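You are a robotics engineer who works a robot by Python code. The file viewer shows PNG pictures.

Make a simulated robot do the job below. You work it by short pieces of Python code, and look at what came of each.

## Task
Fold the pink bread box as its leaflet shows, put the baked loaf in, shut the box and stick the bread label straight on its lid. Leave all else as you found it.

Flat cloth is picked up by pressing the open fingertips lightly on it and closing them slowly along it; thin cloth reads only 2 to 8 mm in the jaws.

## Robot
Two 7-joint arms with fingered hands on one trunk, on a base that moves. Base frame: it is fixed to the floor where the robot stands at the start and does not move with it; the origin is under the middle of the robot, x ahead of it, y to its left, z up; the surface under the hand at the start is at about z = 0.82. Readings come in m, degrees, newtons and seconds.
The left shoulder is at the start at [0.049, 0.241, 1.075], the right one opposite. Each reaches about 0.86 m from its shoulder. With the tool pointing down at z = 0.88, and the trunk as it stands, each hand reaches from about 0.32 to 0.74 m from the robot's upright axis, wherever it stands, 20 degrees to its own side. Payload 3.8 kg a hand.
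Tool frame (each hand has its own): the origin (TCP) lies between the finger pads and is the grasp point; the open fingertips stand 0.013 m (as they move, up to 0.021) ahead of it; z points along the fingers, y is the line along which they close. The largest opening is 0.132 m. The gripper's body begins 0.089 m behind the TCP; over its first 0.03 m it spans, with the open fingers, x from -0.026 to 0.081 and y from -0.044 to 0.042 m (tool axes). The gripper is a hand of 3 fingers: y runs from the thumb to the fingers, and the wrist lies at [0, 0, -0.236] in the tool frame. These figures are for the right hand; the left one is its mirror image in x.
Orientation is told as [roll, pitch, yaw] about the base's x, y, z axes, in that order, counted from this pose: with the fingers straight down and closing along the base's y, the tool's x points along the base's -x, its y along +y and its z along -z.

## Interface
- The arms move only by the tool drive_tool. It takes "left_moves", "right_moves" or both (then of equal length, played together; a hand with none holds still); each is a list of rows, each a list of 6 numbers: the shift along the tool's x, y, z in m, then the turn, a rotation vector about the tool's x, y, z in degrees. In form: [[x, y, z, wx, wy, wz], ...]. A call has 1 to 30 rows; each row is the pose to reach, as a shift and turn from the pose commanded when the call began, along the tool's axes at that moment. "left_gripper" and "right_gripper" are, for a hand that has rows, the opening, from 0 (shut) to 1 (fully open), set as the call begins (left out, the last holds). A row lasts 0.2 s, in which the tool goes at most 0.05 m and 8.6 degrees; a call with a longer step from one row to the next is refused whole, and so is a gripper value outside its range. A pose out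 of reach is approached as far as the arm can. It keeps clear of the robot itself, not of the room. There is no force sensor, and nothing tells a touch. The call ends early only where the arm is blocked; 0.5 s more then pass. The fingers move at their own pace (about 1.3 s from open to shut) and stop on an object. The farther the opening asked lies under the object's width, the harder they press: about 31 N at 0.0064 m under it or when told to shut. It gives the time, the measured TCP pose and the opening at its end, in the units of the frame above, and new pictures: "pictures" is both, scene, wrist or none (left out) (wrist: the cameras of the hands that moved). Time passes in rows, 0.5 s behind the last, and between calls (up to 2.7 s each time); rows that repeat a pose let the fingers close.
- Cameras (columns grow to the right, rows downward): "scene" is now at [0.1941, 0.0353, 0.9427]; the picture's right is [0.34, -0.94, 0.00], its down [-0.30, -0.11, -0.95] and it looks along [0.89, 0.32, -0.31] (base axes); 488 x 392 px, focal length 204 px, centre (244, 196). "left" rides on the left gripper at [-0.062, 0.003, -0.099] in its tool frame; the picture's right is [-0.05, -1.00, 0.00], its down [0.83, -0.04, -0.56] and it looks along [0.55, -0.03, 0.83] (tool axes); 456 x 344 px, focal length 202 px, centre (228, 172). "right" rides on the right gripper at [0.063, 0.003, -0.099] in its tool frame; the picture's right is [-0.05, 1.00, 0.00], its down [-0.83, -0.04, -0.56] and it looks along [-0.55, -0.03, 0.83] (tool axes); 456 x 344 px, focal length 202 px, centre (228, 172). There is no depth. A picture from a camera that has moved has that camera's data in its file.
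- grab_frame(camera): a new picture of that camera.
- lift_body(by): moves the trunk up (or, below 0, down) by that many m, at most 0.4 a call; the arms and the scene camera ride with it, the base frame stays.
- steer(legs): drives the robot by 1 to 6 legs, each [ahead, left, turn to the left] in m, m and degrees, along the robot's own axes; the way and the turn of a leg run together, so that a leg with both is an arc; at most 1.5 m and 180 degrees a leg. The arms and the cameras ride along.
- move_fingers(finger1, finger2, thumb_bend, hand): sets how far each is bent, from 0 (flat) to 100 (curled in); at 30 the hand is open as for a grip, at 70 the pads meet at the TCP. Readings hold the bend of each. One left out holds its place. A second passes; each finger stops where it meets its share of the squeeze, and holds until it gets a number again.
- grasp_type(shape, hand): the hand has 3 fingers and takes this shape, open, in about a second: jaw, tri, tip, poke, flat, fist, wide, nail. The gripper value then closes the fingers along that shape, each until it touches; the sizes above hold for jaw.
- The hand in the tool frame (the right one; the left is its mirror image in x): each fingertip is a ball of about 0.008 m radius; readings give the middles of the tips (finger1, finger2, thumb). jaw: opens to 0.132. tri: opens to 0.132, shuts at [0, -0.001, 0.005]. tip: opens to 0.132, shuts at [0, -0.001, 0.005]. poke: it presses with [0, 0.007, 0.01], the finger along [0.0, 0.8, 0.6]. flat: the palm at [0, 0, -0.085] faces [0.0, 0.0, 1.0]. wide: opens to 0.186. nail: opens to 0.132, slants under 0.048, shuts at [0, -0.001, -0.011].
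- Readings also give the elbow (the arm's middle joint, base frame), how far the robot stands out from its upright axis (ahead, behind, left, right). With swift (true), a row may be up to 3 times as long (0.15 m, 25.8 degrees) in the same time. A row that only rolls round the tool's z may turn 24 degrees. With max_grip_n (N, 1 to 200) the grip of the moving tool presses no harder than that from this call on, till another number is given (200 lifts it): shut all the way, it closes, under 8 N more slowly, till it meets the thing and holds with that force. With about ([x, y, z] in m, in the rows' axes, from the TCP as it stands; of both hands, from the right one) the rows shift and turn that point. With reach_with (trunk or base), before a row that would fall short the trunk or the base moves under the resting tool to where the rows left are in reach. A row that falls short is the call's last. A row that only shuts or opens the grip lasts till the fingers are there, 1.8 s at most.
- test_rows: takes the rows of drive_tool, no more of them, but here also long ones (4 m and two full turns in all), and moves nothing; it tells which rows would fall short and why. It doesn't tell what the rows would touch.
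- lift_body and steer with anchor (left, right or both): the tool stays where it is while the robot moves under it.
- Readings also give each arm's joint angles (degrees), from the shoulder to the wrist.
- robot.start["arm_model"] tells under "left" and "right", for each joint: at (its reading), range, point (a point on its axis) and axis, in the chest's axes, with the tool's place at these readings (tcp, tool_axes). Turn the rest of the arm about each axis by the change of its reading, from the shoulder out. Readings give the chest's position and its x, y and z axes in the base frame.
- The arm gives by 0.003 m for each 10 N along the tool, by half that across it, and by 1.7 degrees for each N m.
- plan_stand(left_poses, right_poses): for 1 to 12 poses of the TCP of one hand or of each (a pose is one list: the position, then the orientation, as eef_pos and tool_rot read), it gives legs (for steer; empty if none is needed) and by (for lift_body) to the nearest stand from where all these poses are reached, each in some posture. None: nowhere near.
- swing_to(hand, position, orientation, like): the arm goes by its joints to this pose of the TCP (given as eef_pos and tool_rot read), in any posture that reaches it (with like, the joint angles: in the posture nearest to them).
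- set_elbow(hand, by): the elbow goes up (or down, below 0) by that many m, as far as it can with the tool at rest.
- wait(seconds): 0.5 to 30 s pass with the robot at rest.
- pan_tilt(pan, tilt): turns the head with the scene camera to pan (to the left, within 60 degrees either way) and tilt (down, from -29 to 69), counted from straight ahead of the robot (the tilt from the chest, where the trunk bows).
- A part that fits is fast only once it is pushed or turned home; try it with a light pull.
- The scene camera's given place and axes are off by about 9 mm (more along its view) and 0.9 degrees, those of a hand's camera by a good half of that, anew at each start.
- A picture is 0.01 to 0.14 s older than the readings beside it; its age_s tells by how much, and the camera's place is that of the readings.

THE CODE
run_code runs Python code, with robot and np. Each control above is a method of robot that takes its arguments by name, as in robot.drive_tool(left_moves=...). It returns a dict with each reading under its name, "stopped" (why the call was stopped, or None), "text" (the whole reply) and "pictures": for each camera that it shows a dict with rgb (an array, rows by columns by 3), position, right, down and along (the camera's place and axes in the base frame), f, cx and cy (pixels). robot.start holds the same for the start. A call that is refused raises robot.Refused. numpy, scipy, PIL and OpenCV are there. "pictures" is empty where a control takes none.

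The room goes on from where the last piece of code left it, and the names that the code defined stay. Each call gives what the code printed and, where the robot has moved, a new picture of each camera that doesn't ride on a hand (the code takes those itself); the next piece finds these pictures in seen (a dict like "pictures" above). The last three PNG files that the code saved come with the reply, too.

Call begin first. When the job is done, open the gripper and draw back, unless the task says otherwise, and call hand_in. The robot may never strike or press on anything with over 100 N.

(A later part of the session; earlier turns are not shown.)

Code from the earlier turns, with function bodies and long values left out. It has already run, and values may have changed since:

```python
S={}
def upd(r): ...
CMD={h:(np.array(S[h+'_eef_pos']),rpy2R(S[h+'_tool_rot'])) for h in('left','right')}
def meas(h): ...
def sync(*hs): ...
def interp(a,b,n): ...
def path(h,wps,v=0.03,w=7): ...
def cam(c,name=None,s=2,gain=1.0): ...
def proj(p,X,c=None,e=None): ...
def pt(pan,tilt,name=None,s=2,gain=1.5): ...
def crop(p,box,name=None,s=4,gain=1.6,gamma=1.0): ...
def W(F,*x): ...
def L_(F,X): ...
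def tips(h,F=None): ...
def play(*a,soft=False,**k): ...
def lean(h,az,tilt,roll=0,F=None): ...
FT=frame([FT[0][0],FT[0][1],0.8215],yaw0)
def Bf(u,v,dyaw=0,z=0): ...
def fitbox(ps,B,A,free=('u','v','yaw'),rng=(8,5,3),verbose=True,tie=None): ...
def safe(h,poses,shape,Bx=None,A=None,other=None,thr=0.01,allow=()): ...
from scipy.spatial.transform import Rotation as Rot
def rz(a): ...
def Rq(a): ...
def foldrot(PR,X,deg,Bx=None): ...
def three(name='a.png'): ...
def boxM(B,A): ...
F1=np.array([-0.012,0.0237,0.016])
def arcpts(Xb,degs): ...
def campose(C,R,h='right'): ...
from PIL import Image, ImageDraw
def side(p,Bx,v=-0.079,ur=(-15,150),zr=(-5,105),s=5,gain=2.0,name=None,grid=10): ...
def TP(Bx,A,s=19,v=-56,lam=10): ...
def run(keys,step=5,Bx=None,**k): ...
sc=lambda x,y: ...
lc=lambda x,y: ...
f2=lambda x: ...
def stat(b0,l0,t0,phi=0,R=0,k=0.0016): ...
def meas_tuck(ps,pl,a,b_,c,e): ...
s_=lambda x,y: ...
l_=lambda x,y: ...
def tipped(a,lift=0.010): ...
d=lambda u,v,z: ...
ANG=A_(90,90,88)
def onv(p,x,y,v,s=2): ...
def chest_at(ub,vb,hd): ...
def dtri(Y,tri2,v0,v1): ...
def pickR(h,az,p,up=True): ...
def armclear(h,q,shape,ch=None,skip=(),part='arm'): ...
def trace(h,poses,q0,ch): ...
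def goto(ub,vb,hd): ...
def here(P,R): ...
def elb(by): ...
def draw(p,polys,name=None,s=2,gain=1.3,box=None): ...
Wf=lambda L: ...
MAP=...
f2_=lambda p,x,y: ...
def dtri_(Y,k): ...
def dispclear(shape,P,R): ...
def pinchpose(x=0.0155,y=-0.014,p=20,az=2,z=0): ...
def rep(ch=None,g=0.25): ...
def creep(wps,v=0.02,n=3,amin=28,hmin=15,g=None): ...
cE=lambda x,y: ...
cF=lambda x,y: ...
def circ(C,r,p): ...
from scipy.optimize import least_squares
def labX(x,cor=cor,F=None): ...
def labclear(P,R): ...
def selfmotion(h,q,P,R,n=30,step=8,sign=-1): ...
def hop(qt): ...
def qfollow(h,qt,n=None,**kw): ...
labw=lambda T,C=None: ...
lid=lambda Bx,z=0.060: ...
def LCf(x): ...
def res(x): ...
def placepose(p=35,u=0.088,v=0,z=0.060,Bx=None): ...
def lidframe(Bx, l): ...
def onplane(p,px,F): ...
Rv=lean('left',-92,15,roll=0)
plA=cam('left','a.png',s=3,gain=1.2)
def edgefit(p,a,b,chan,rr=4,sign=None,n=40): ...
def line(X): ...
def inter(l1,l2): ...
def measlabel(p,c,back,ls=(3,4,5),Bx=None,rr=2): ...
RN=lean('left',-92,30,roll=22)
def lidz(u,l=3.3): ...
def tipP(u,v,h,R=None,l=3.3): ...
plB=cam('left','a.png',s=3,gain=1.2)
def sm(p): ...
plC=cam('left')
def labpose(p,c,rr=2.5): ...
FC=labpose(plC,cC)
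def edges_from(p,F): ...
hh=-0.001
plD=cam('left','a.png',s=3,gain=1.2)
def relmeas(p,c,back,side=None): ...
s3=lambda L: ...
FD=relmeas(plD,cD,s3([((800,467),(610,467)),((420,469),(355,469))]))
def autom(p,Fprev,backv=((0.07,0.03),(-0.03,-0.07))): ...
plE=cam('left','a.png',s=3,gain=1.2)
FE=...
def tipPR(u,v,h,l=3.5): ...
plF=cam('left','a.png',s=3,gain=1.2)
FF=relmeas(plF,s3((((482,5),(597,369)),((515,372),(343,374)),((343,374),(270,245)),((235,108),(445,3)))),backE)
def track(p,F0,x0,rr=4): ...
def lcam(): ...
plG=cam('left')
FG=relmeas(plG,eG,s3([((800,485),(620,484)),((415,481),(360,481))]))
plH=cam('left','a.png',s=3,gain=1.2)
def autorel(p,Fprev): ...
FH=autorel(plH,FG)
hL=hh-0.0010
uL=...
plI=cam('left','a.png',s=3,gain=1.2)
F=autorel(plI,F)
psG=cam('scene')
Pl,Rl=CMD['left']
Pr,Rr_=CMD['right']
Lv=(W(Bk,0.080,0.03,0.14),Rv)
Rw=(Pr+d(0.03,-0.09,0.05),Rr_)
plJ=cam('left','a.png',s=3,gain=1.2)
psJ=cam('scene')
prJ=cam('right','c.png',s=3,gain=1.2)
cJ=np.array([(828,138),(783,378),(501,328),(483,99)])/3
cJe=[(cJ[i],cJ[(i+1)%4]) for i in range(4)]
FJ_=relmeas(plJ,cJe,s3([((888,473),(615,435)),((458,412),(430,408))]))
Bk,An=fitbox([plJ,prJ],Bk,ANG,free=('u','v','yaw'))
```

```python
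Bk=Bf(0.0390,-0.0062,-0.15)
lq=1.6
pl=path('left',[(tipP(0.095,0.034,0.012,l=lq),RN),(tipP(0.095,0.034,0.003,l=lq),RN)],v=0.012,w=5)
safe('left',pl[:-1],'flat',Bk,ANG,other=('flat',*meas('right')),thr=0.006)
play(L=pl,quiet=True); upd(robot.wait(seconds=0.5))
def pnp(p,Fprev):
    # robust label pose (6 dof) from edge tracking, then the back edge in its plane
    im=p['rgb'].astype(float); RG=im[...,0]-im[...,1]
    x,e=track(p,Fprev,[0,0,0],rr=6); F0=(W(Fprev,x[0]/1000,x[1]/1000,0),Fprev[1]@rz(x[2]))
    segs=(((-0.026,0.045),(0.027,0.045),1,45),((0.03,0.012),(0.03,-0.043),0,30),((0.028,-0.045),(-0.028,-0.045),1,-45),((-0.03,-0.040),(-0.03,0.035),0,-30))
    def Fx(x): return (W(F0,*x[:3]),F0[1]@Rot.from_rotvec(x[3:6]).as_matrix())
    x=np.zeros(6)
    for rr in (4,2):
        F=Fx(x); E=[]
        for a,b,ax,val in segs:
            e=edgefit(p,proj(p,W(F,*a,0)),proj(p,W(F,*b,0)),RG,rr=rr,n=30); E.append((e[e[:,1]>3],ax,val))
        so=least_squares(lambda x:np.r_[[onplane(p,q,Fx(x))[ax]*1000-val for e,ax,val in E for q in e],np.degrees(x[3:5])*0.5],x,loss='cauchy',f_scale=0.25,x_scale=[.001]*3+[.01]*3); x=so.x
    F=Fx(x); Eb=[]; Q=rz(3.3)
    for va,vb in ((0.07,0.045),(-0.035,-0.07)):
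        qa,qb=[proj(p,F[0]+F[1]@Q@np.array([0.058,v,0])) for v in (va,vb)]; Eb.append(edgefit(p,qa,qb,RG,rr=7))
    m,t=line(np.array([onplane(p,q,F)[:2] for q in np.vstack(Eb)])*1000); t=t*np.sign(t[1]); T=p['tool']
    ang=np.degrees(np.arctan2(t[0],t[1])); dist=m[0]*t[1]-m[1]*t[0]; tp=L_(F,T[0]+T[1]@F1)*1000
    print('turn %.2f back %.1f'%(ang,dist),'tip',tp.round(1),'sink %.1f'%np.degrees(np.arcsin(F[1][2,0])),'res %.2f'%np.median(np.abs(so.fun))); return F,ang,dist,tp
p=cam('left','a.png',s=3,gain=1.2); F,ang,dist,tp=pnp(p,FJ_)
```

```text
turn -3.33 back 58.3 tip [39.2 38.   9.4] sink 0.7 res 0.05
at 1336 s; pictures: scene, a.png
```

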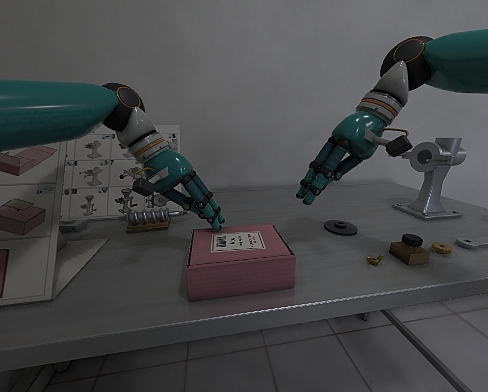

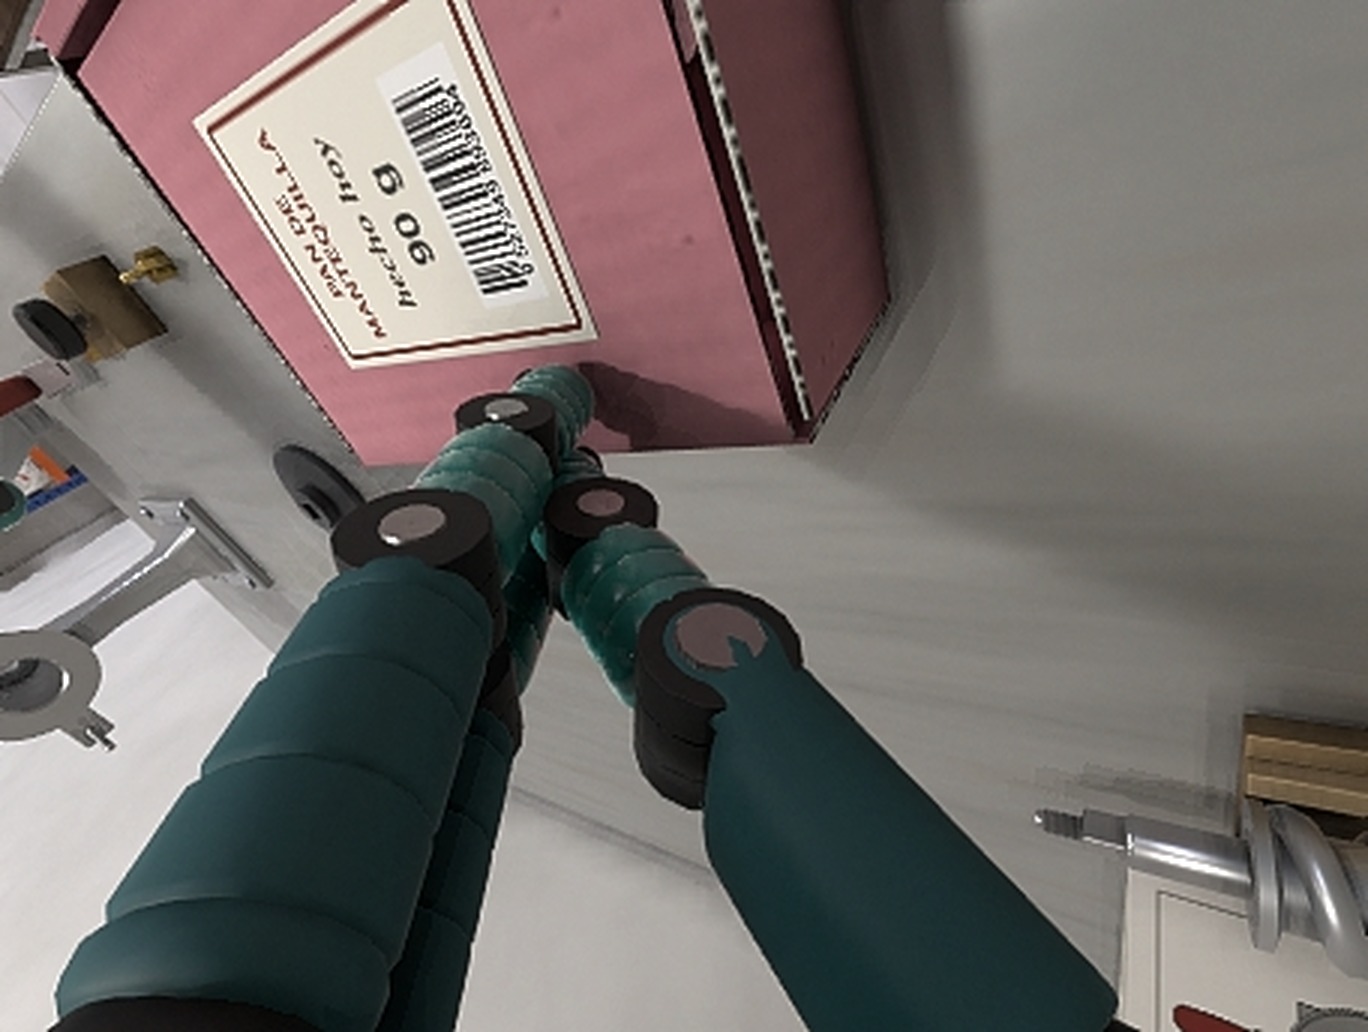

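```python
for h_ in (0.0012,0.0004,-0.0003):
    play(L=[(tipP(0.094,0.034,h_,l=lq),RN)]*2,quiet=True); p=cam('left'); print('h',h_*1000,end=' '); F,ang,dist,tp=pnp(p,F)
d0=dist
for u in (0.0915,0.089,0.087,0.085,0.083):
    play(L=interp(CMD['left'],(tipP(u,0.034,h_,l=lq),RN),3),quiet=True); p=cam('left'); print('u',u*1000,end=' '); F,ang,dist,tp=pnp(p,F)
    if dist-d0>1.0: break
crop(p,(0,0,456,344),'a.png',s=3,gain=1.2)
```

```text
h 1.2 turn -3.24 back 58.4 tip [36.3 37.5  8.8] sink 0.6 res 0.05
h 0.4 turn -3.25 back 58.4 tip [35.8 37.8  5.9] sink 0.8 res 0.04
h -0.3 turn -3.24 back 58.3 tip [35.7 37.7  5.8] sink 0.7 res 0.04
u 91.5 turn -3.19 back 58.2 tip [35.  38.9  6.2] sink 0.7 res 0.05
u 89.0 turn -3.28 back 58.2 tip [31.9 39.9  7.3] sink 0.8 res 0.05
u 87.0 turn -2.61 back 57.7 tip [27.4 37.2  6.5] sink 0.6 res 0.05
u 85.0 turn -1.42 back 56.5 tip [27.3 37.1  7.3] sink 0.7 res 0.04
u 83.0 turn -0.24 back 55.5 tip [24.2 38.4  6.2] sink 0.7 res 0.05
at 1342 s; pictures: scene, a.png
```

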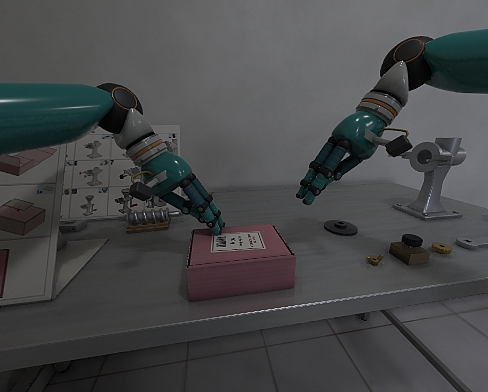

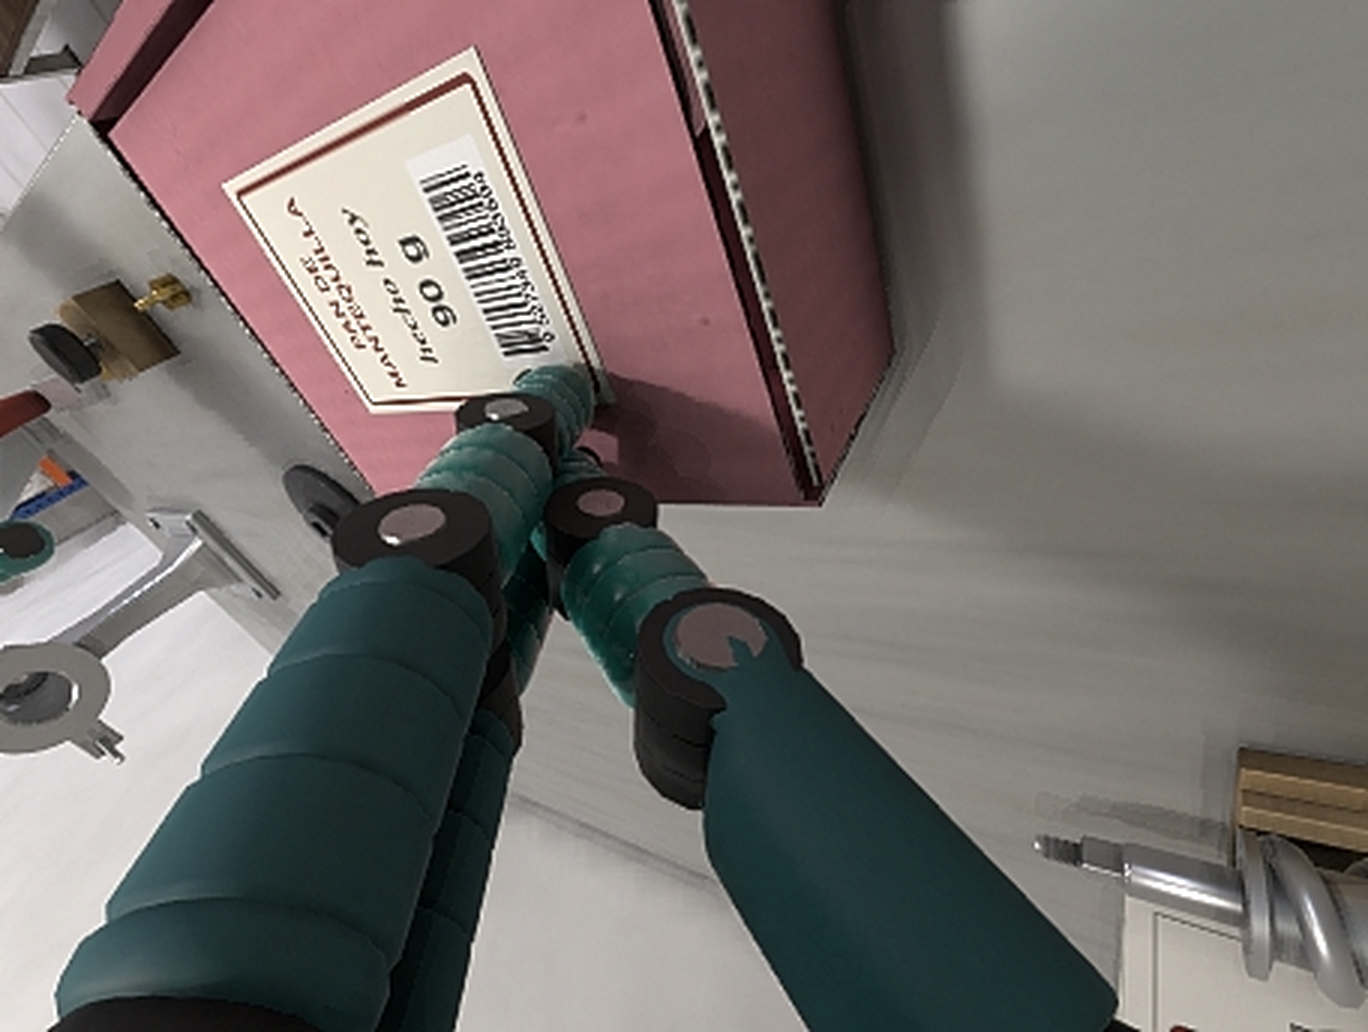

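```python
plK=p; FK=F
def tipcam(p):
    M=np.array([p['right'],p['down'],p['along']]).T; T=p['tool']; return M.T@(T[0]+T[1]@F1-np.array(p['position']))
TC=np.array([tipcam(x) for x in (plA,plB,plC,plD,plE,plF,plG,plH,plI,plJ,plK)]); print((TC*1000).round(1)); TCm=np.median(TC,0)
def tipin(p,F):
    M=np.array([p['right'],p['down'],p['along']]).T; return (L_(F,np.array(p['position'])+M@TCm)*1000).round(1)
for nm,p_,F_ in (('C',plC,FC),('D',plD,FD),('E',plE,FE),('F',plF,FF),('G',plG,FG),('H',plH,FH),('I',plI,(FH[0]+d(-0.004,0,0),FH[1])),('K',plK,FK)):
    print(nm,end=' '); Fq=pnp(p_,F_)[0]; print('     ',tipin(p_,Fq))
```

```text
[[-22.7 -22.7 123.6]
 [-24.5 -21.1 123.3]
 [-23.1 -21.8 123.3]
 [-24.3 -21.4 122.6]
 [-22.6 -25.  122.1]
 [-22.5 -23.7 122. ]
 [-22.6 -23.7 122.1]
 [-22.2 -23.1 123.4]
 [-21.3 -22.5 122.6]
 [-24.  -21.5 122.5]
 [-22.6 -23.4 122.4]]
C turn -3.39 back 53.9 tip [38.7 39.6  7. ] sink 3.0 res 0.06
      [37.7 40.4  6.7]
D turn -3.49 back 55.5 tip [33.1 38.7  8. ] sink 3.2 res 0.04
      [32.5 40.   6.4]
E turn -3.33 back 57.7 tip [29.7 39.9  5.2] sink 3.0 res 0.05
      [31.9 39.8  6.1]
F turn -5.04 back 59.7 tip [31.3 40.   5.9] sink 3.2 res 0.07
      [32.4 39.7  6.1]
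G turn -3.01 back 58.2 tip [30.7 38.4  6.1] sink 3.1 res 0.07
      [31.7 38.2  6.3]
H turn -3.04 back 58.2 tip [30.4 38.1  5.7] sink 3.2 res 0.05
      [30.1 38.2  6.7]
I turn -3.34 back 58.4 tip [36.  39.6  4.6] sink 2.8 res 0.07
      [35.4 38.6  5.1]
K turn -0.24 back 55.5 tip [24.2 38.4  6.2] sink 0.8 res 0.05
      [24.8 38.4  6.6]
at 1342 s; pictures: none, as the robot has not moved
```

```python
def pnp2(p,F,quiet=False):
    import io,contextlib
    with contextlib.redirect_stdout(io.StringIO()): F=pnp(p,F)[0]
    im=p['rgb'].astype(float); RG=im[...,0]-im[...,1]; Q=rz(3.3)
    pt_=lambda u,v: proj(p,F[0]+F[1]@Q@np.array([u,v,0]))
    eb=edgefit(p,pt_(0.058,0.072),pt_(0.058,0.042),RG,rr=7); es=edgefit(p,pt_(0.05,0.0765),pt_(-0.02,0.0765),im[...,0],rr=3)
    B_=np.array([onplane(p,q,F)[:2] for q in eb])*1000@Q[:2,:2]; m,t=line(np.array([onplane(p,q,F)[:2] for q in es])*1000); t=t*np.sign(t[0])
    print('back(left) %.1f'%np.median(B_[:,0]),'side turn %.2f'%-np.degrees(np.arctan2(t[1],t[0])),'tip',tipin(p,F),'sink %.1f'%np.degrees(np.arcsin(F[1][2,0]))); return F,np.median(B_[:,0])
h_=-0.00075
play(L=path('left',[(tipP(0.083,0.034,0.0015,l=lq),RN),(tipP(0.092,0.034,0.0015,l=lq),RN),(tipP(0.092,0.034,h_,l=lq),RN)],v=0.002),quiet=True)
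p=cam('left'); F,d0=pnp2(p,F)
for u in (0.090,0.088,0.086,0.084):
    play(L=interp(CMD['left'],(tipP(u,0.034,h_,l=lq),RN),3),quiet=True); p=cam('left'); print('u',u*1000,end=' '); F,dist=pnp2(p,F)
    if dist-d0>0.9: break
crop(p,(0,0,456,344),'a.png',s=3,gain=1.2)
```

```text
back(left) 58.3 side turn -3.29 tip [33.5 38.6  6. ] sink 1.3
u 90.0 back(left) 58.2 side turn -3.33 tip [31.3 37.7  6.3] sink 1.2
u 88.0 back(left) 58.4 side turn -3.28 tip [30.2 38.2  6.7] sink 2.4
u 86.0 back(left) 58.3 side turn -3.23 tip [29.  37.9  6.4] sink 2.5
u 84.0 back(left) 58.6 side turn -3.20 tip [28.4 38.1  6.6] sink 2.7
at 1347 s; pictures: scene, a.png
```

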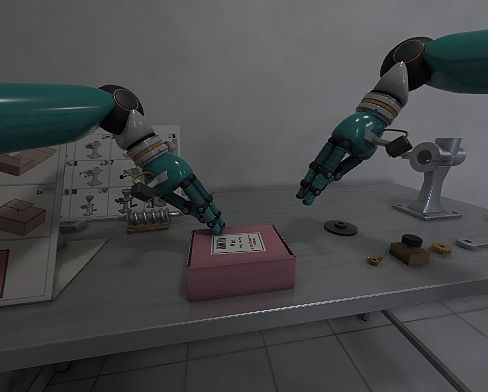

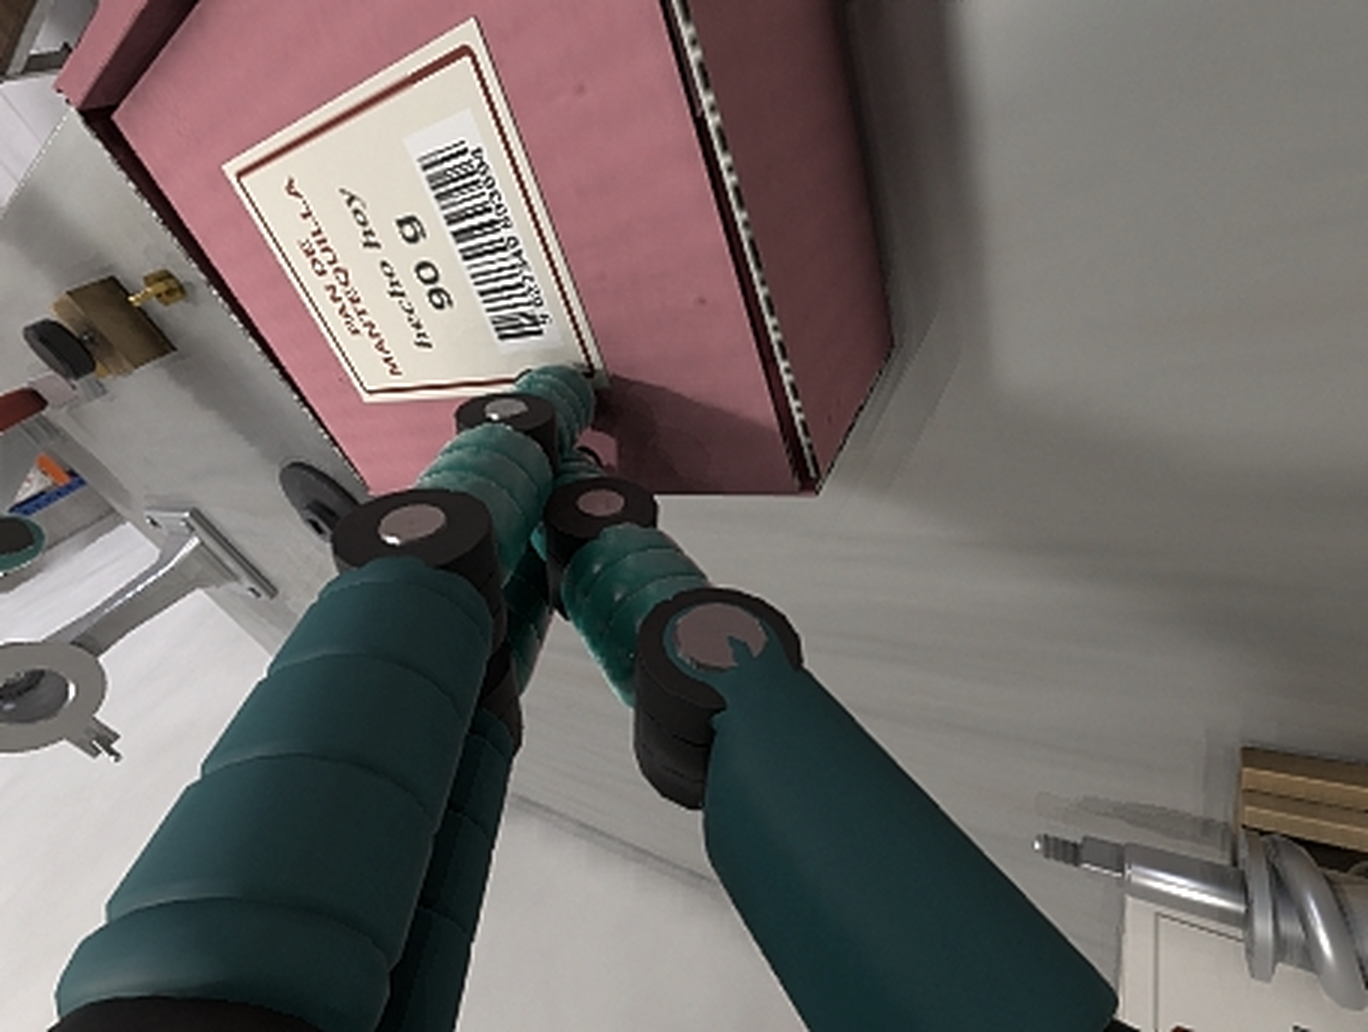

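```python
print(L_(Bk,F[0])*1000)
play(L=interp(CMD['left'],(CMD['left'][0]+np.array([0,0,0.006]),RN),3),quiet=True)
Bk=Bf(0.0365,-0.0062,0.3)
play(L=path('left',[(tipP(0.056,0.0,0.004,l=1),RN)],v=0.01),quiet=True)
ps0=cam('scene')
for l_ in (2,3.2,4.4,5.4,6.4):
    play(L=interp(CMD['left'],(tipP(0.056,0.0,-0.00025,l=l_),RN),2),quiet=True); p=cam('left')
    E=tips('left',Bk)[0]*1000; print(l_,E.round(1),S['left_fingertips'][0],end=' ')
    try: F,_=pnp2(p,F)
    except Exception as e: print(e)
crop(p,(0,0,456,344),'a.png',s=3,gain=1.2); crop(cam('scene'),(150,180,330,320),'b.png',s=7,gain=1.4); cam('right','c.png',s=3,gain=1.2);
```

```text
[54.6593 -0.324  55.7449]
2 [56.6  1.8 63.8] [-0.0113, 0.0239, 0.0156] back(left) 52.8 side turn -1.50 tip [-1.9 -0.4  2.8] sink 2.2
3.2 [56.4 -1.5 61.6] [-0.0114, 0.0248, 0.017] back(left) 58.6 side turn -3.65 tip [-1.7 -1.3  0.8] sink 3.5
4.4 [56.3 -2.1 61.1] [-0.0114, 0.0248, 0.017] back(left) 59.5 side turn -3.61 tip [-1.7 -1.2  0.5] sink 3.4
5.4 [56.7 -0.7 61.8] [-0.0114, 0.0248, 0.017] back(left) 55.3 side turn -3.60 tip [-1.9 -0.8  0.9] sink 3.4
6.4 [56.6 -0.2 61.6] [-0.0114, 0.0248, 0.017] back(left) 52.8 side turn -3.59 tip [-1.9 -0.4  0.8] sink 3.2
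at 1353 s; pictures: scene, a.png, b.png, c.png
```

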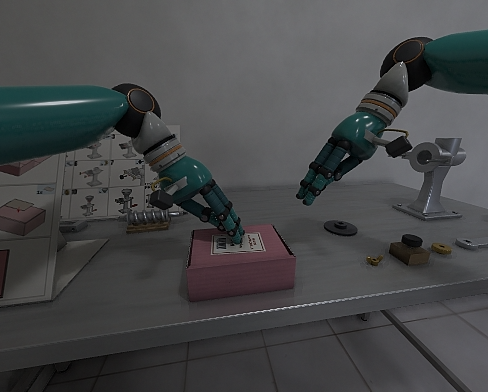

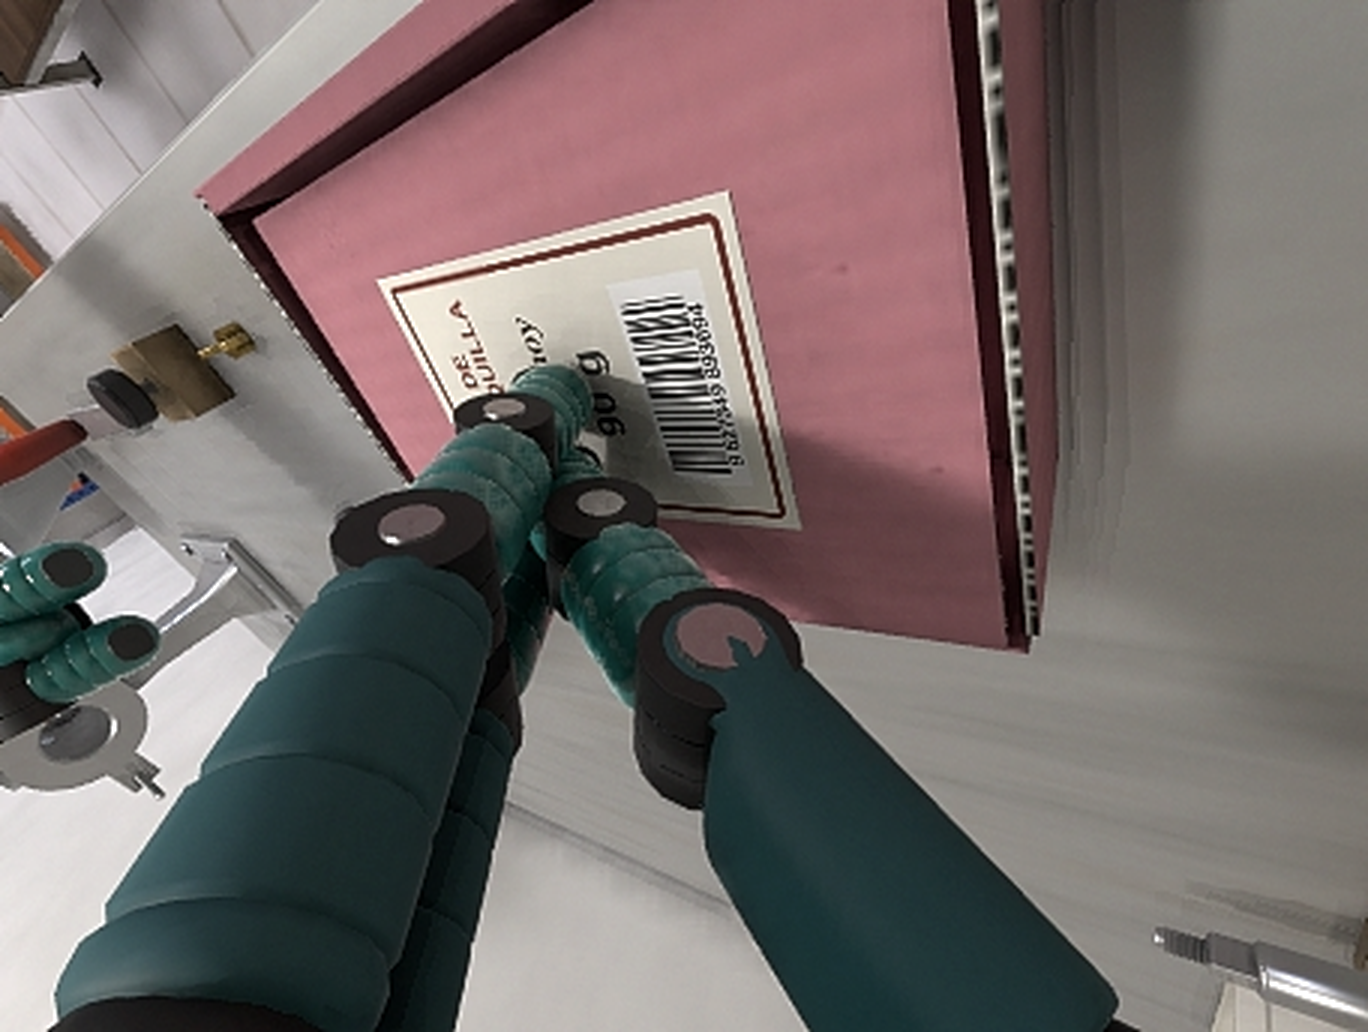

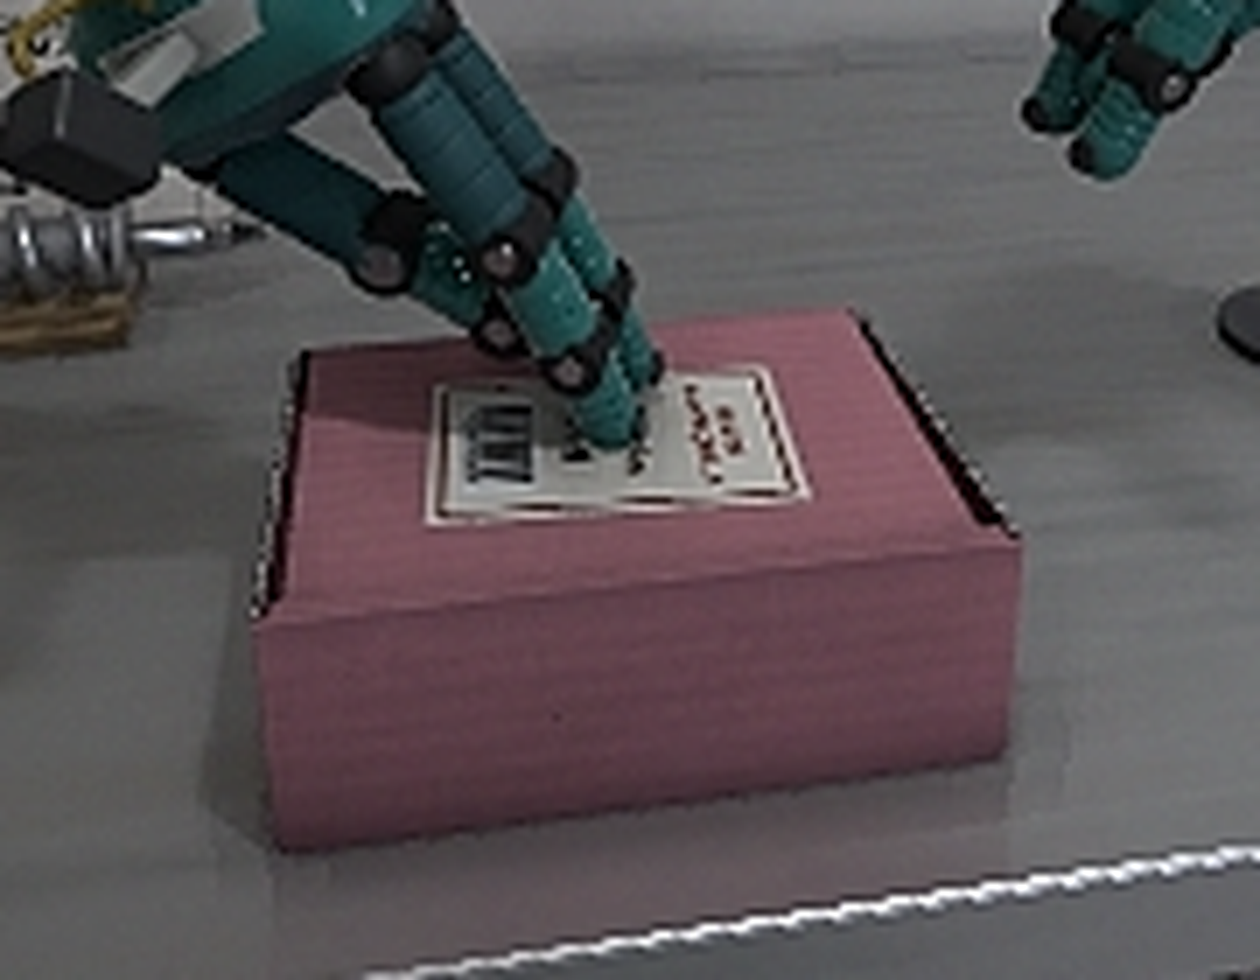

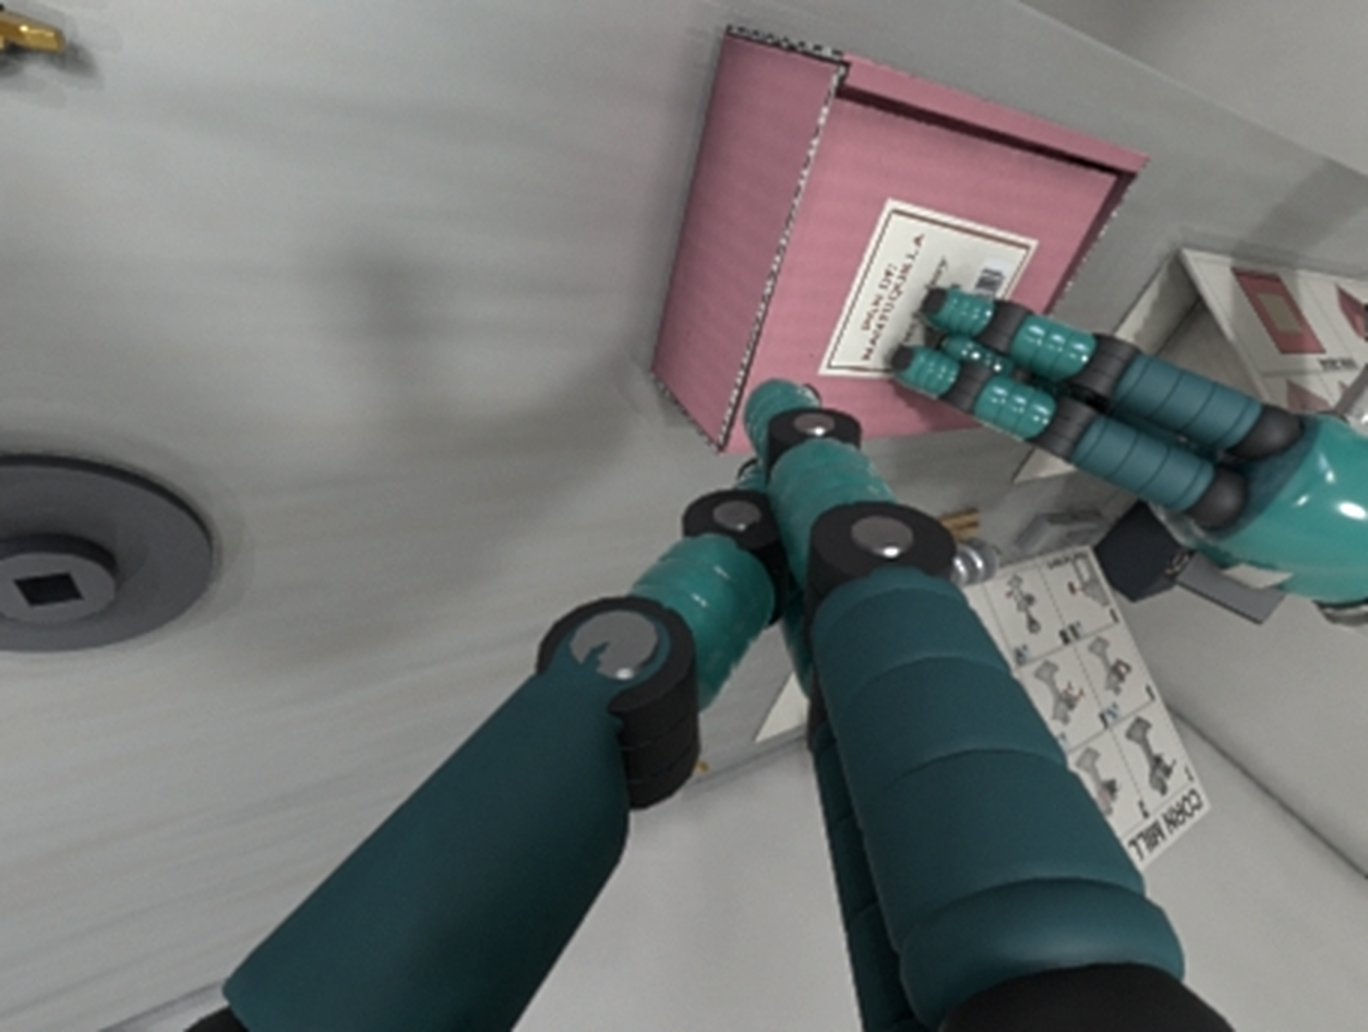

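```python
Bk=Bf(0.0385,-0.0062,0.0)
Pl,Rl=CMD['left']
play(L=interp((Pl,Rl),(Pl+np.array([0,0,0.012]),RN),8),quiet=True)
for u,v in ((0.072,0.031),(0.070,-0.031),(0.036,-0.029),(0.039,0.033)):
    up=tipP(u,v,0.006,l=0.5); dn=tipP(u,v,-0.0016,l=3.4)
    pa=path('left',[(up,RN)],v=0.02); CMDsave=CMD['left']
    pa+=interp((up,RN),(tipP(u,v,0.0,l=0.5),RN),2)+interp((tipP(u,v,0.0,l=0.5),RN),(dn,RN),4)+[(dn,RN)]*3
    play(L=pa,quiet=True); print(u,v,(tips('left',Bk)[0]*1000).round(1),(L_(Bk,dn+RN@F1)*1000).round(1))
    play(L=interp((dn,RN),(up,RN),8),quiet=True)
Pl,Rl=CMD['left']; Lv=(W(Bk,0.075,0.03,0.145),Rv)
play(L=interp((Pl,Rl),Lv,7)); upd(robot.wait(seconds=1))
plM=cam('left','a.png',s=3,gain=1.2); psM=cam('scene'); crop(psM,(150,180,330,320),'b.png',s=7,gain=1.4); prM=cam('right','c.png',s=3,gain=1.2)
```

```text
0.072 0.031 [71.4 31.5 63.6] [72.  31.  63.9]
0.07 -0.031 [ 69.3 -28.9  63.2] [ 70.  -31.   63.8]
0.036 -0.029 [ 35.1 -29.8  60.3] [ 36.  -29.   61.8]
0.039 0.033 [38.5 34.2 61.1] [39.  33.  61.9]
left [0.3311, 0.0213, 0.9645] [14.9, 0.2, -176.4] gap 0.0002 err [-0.5  2.3 -2. ] elb [0.1159, 0.2851, 1.1254] q [87.3, 25.6, -49.6, 69.5, 79.7, -92.7, -35.0]
at 1375 s; pictures: scene, a.png, b.png, c.png
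```

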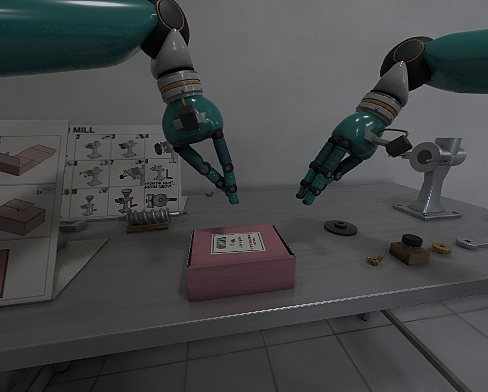

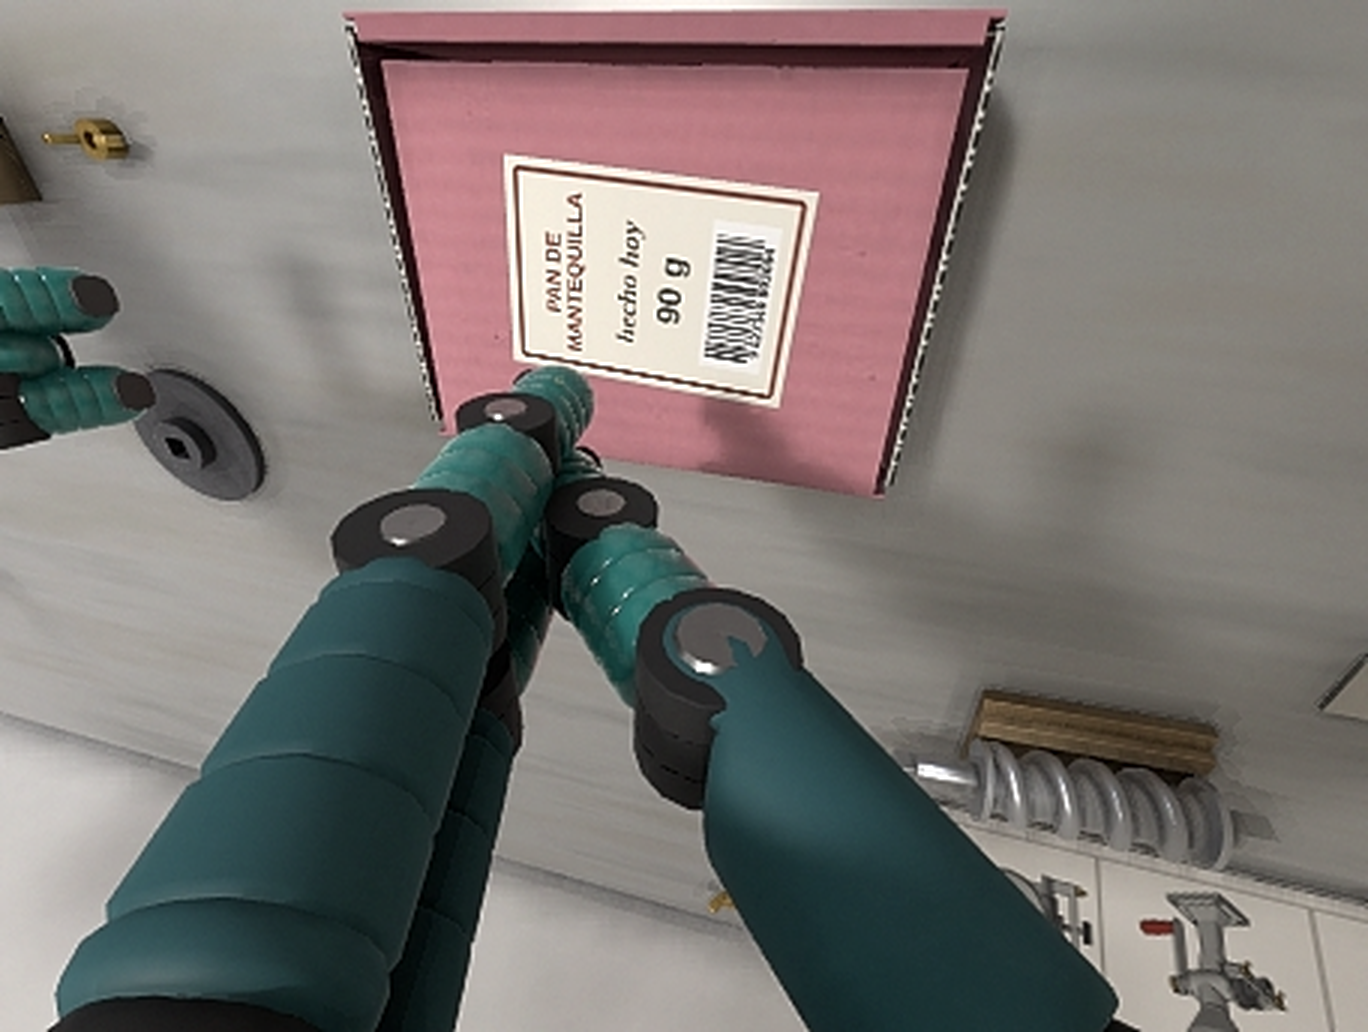

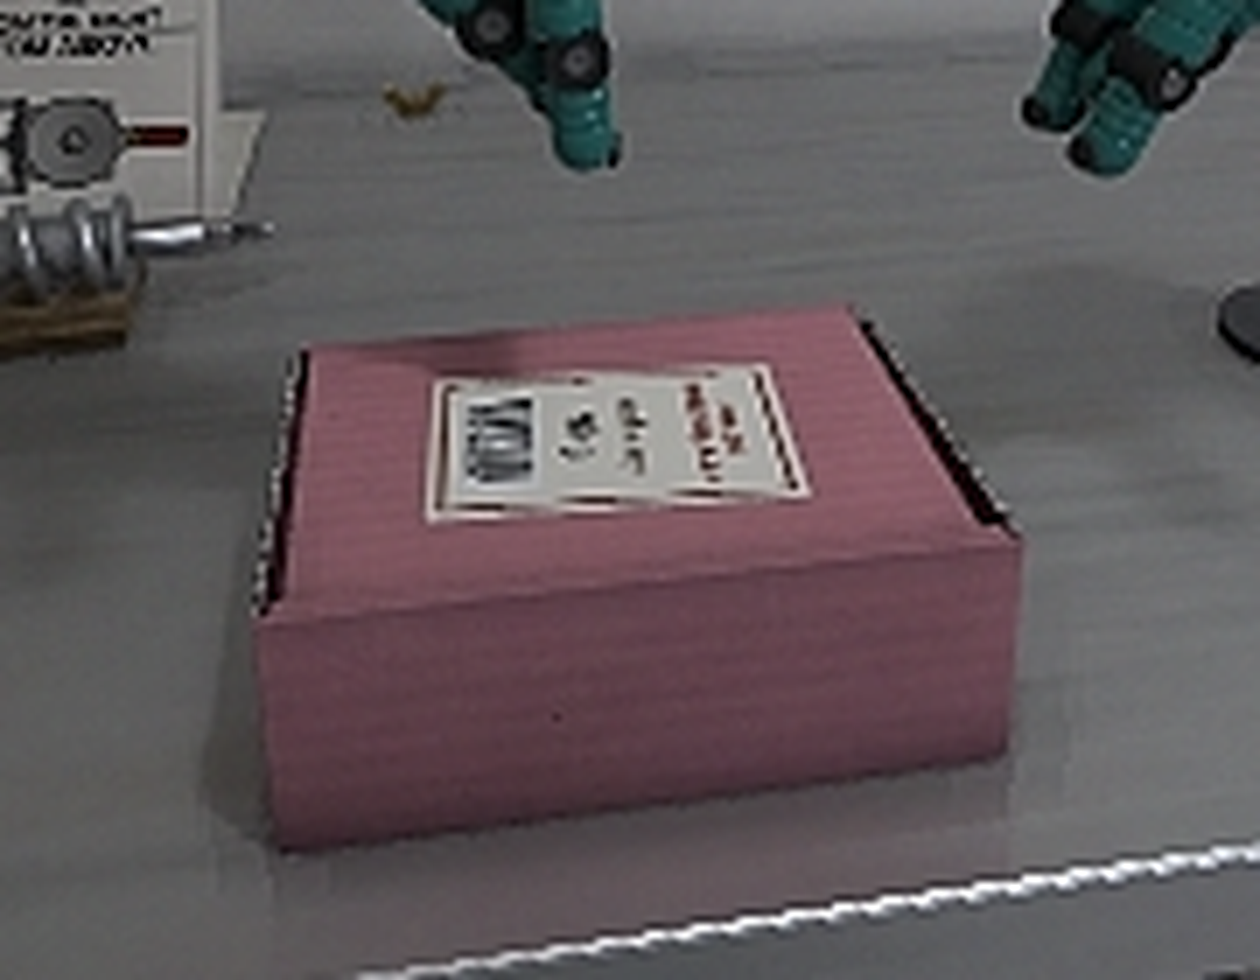

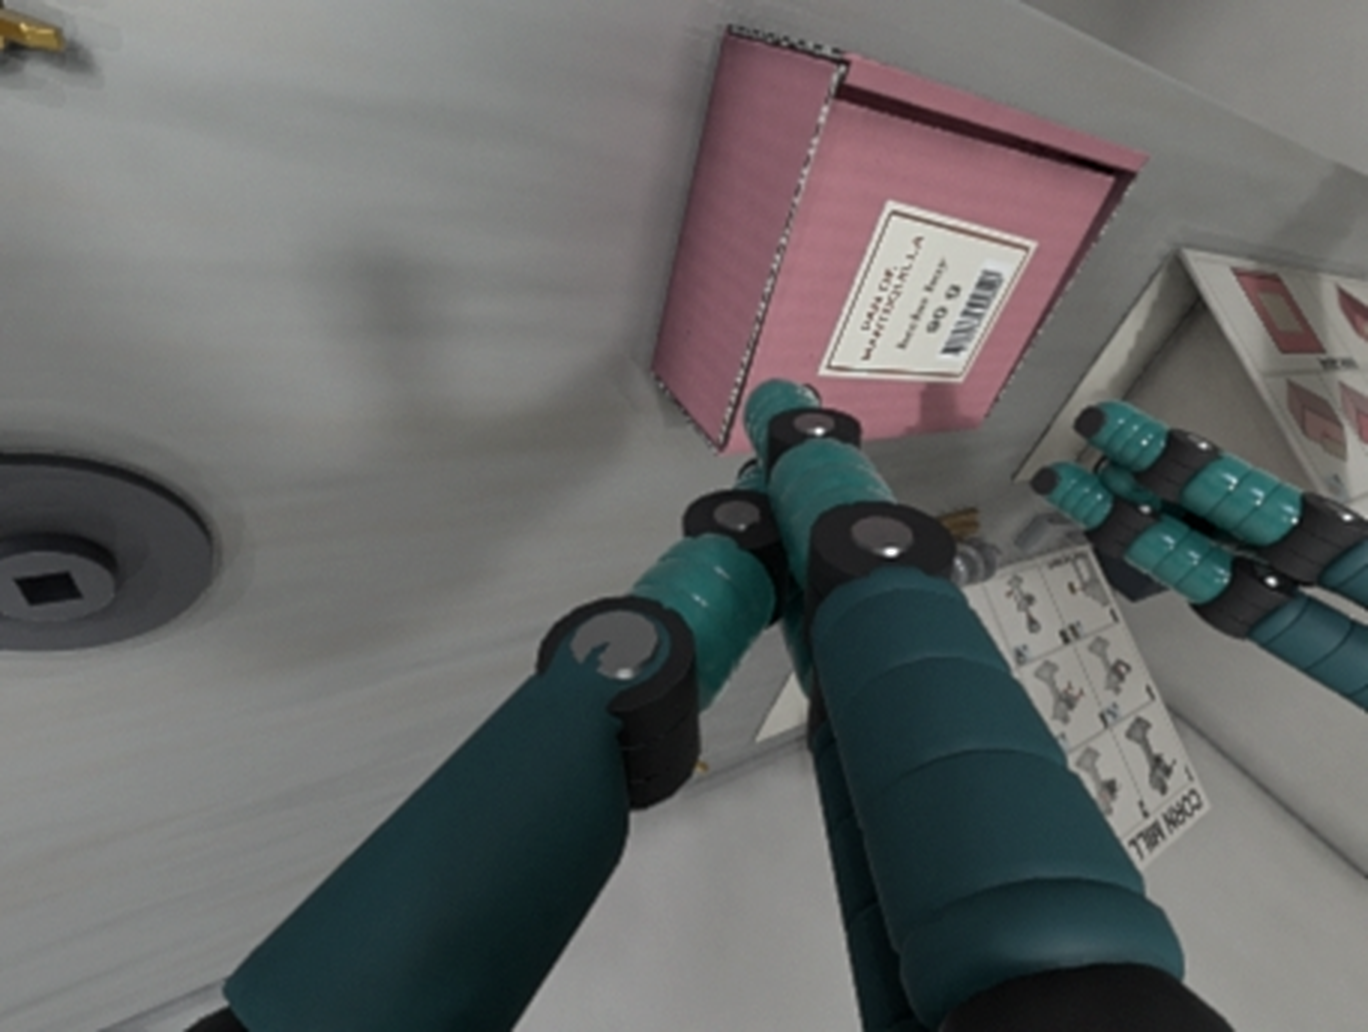

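```python
cM=np.array([(819,193),(779,408),(514,359),(503,154)])/3
FM_=relmeas(plM,[(cM[0],cM[1]),(cM[1],cM[1]+(cM[2]-cM[1])*0.68),(cM[2],cM[3]),(cM[3],cM[0])],s3([((878,497),(612,459))]))
ef=edgefit(plM,np.array((965,68))/3,np.array((385,60))/3,plM['rgb'][...,0].astype(float),rr=2); m,t=line(np.array([onplane(plM,q,FM_)[:2] for q in ef])*1000); t=t*np.sign(t[1])
print('front edge: turn %.2f dist %.1f'%(np.degrees(np.arctan2(t[0],t[1])),m[0]*t[1]-m[1]*t[0]), [(onplane(plM,np.array(c)/3,FM_)*1000).round(1) for c in ((968,69),(383,60),(874,490),(443,428))])
Pl,Rl=CMD['left']; Pr,Rr_=CMD['right']
Le=(W(FT,-0.02,0.19,0.22),lean('left',-70,25)); Re=(W(FT,-0.02,-0.22,0.22),lean('right',70,25))
pl=interp((Pl,Rl),Le,12); pr_=interp((Pr,Rr_),Re,12)
safe('left',pl,1.0,Bk,ANG,thr=0.03); safe('right',pr_,1.0,Bk,ANG,thr=0.03)
print(min(armclear('left',q,1.0,part='all')[0] for q,e,el in trace('left',pl,S['left_joint angles'],None)))
play(L=pl,Rr=pr_)
upd(robot.grasp_type(shape='jaw',hand='left')); upd(robot.grasp_type(shape='jaw',hand='right')); sync()
print(S['left_finger_gap'],S['right_finger_gap'])
p0=cam('scene'); upd(robot.wait(seconds=30)); p1=cam('scene')
a=Image.new('RGB',(1440,560)); a.paste(crop(p0,(170,205,314,317),s=5,gain=1.4),(0,0)); a.paste(crop(p1,(170,205,314,317),s=5,gain=1.4),(720,0)); a.save('a.png')
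print(sm(p0).round(2),sm(p1).round(2)); print(type(MAP))
```

```text
[-4.4  0.4 -0.5] [ 0.1  0.  -3.4] tip [10.2  6.  77. ] 0.06
   label turn vs back edge -3.34 deg, centre to back edge 58.0 mm
front edge: turn -3.30 dist -53.5 [array([-58. ,  72.8,  -0. ]), array([-49. , -80.1,   0. ]), array([50.7, 79.2, -0. ]), array([ 60.1, -74.8,  -0. ])]
(120, 'table/thtip')
left [0.1822, 0.1715, 1.0395] [25.2, 0.0, -154.3] gap 0.0002 err [-0.4  0.  -2. ] elb [-0.0057, 0.4889, 1.1212] q [64.9, 62.6, -26.9, 122.9, 93.4, -91.2, -0.6]
right [0.2213, -0.2365, 1.0429] [24.7, -0.1, -14.5] gap 0.0003 err [-1.1  0.1  1.4] elb [-0.0232, -0.5309, 1.2158] q [59.8, 93.7, -34.2, 117.8, 113.3, -74.3, -28.1]
0.1314 0.132
[253.31 250.76 211.29 262.35 295.02] [253.34 250.72 211.23 262.28 295.15]
<class 'list'>
at 1411 s; pictures: scene, a.png
```

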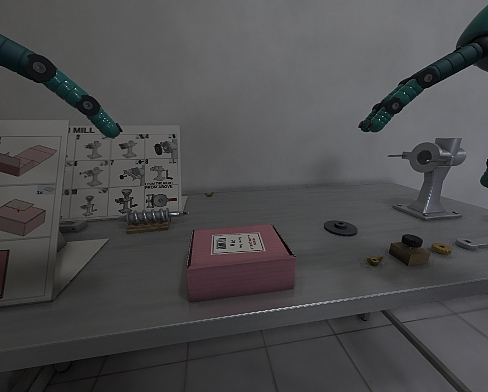

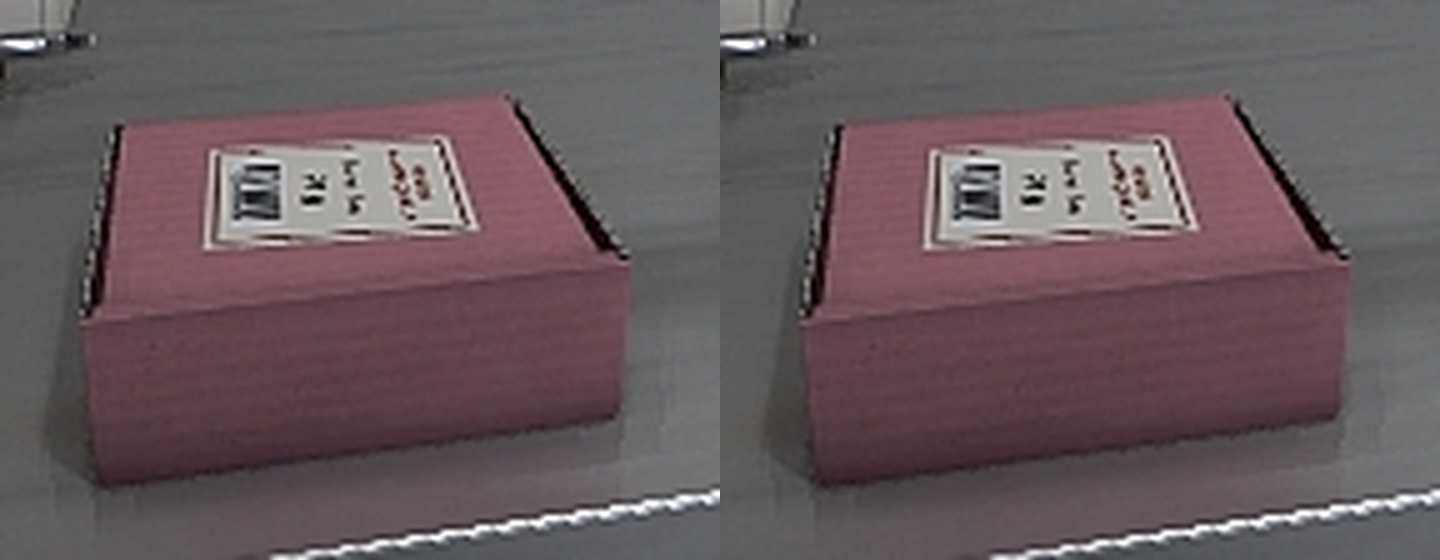

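```python
st=dict(robot.start['pictures']['scene']); st['cam']='scene'
pA=pt(20,18); pB=pt(-35,18)
print(len(MAP),[ (m.get('cam') if isinstance(m,dict) else type(m)) for m in MAP][:20])
a=Image.new('RGB',(1464,392)); 
for i,p in enumerate((st,pA,pB)): a.paste(crop(p,(0,0,488,392),s=1,gain=1.5),(488*i,0))
a.resize((1952,523),Image.LANCZOS).save('a.png')
cands=[k for k,v in globals().items() if isinstance(v,dict) and 'rgb' in v and v.get('cam')=='scene']; print(cands[:40])
```

```text
5 [<class 'list'>, <class 'list'>, <class 'numpy.ndarray'>, <class 'list'>, <class 'list'>]
['p1', 'p', 'st', 'ps', 'p0', 'pq', 'ps0', 'pA', 'pB', 'ps1', 'pp_', 'ps2', 'ps9', 'psA', 'psB', 'psF', 'psG', 'psJ', 'psM']
at 1414 s; pictures: scene, a.png
```

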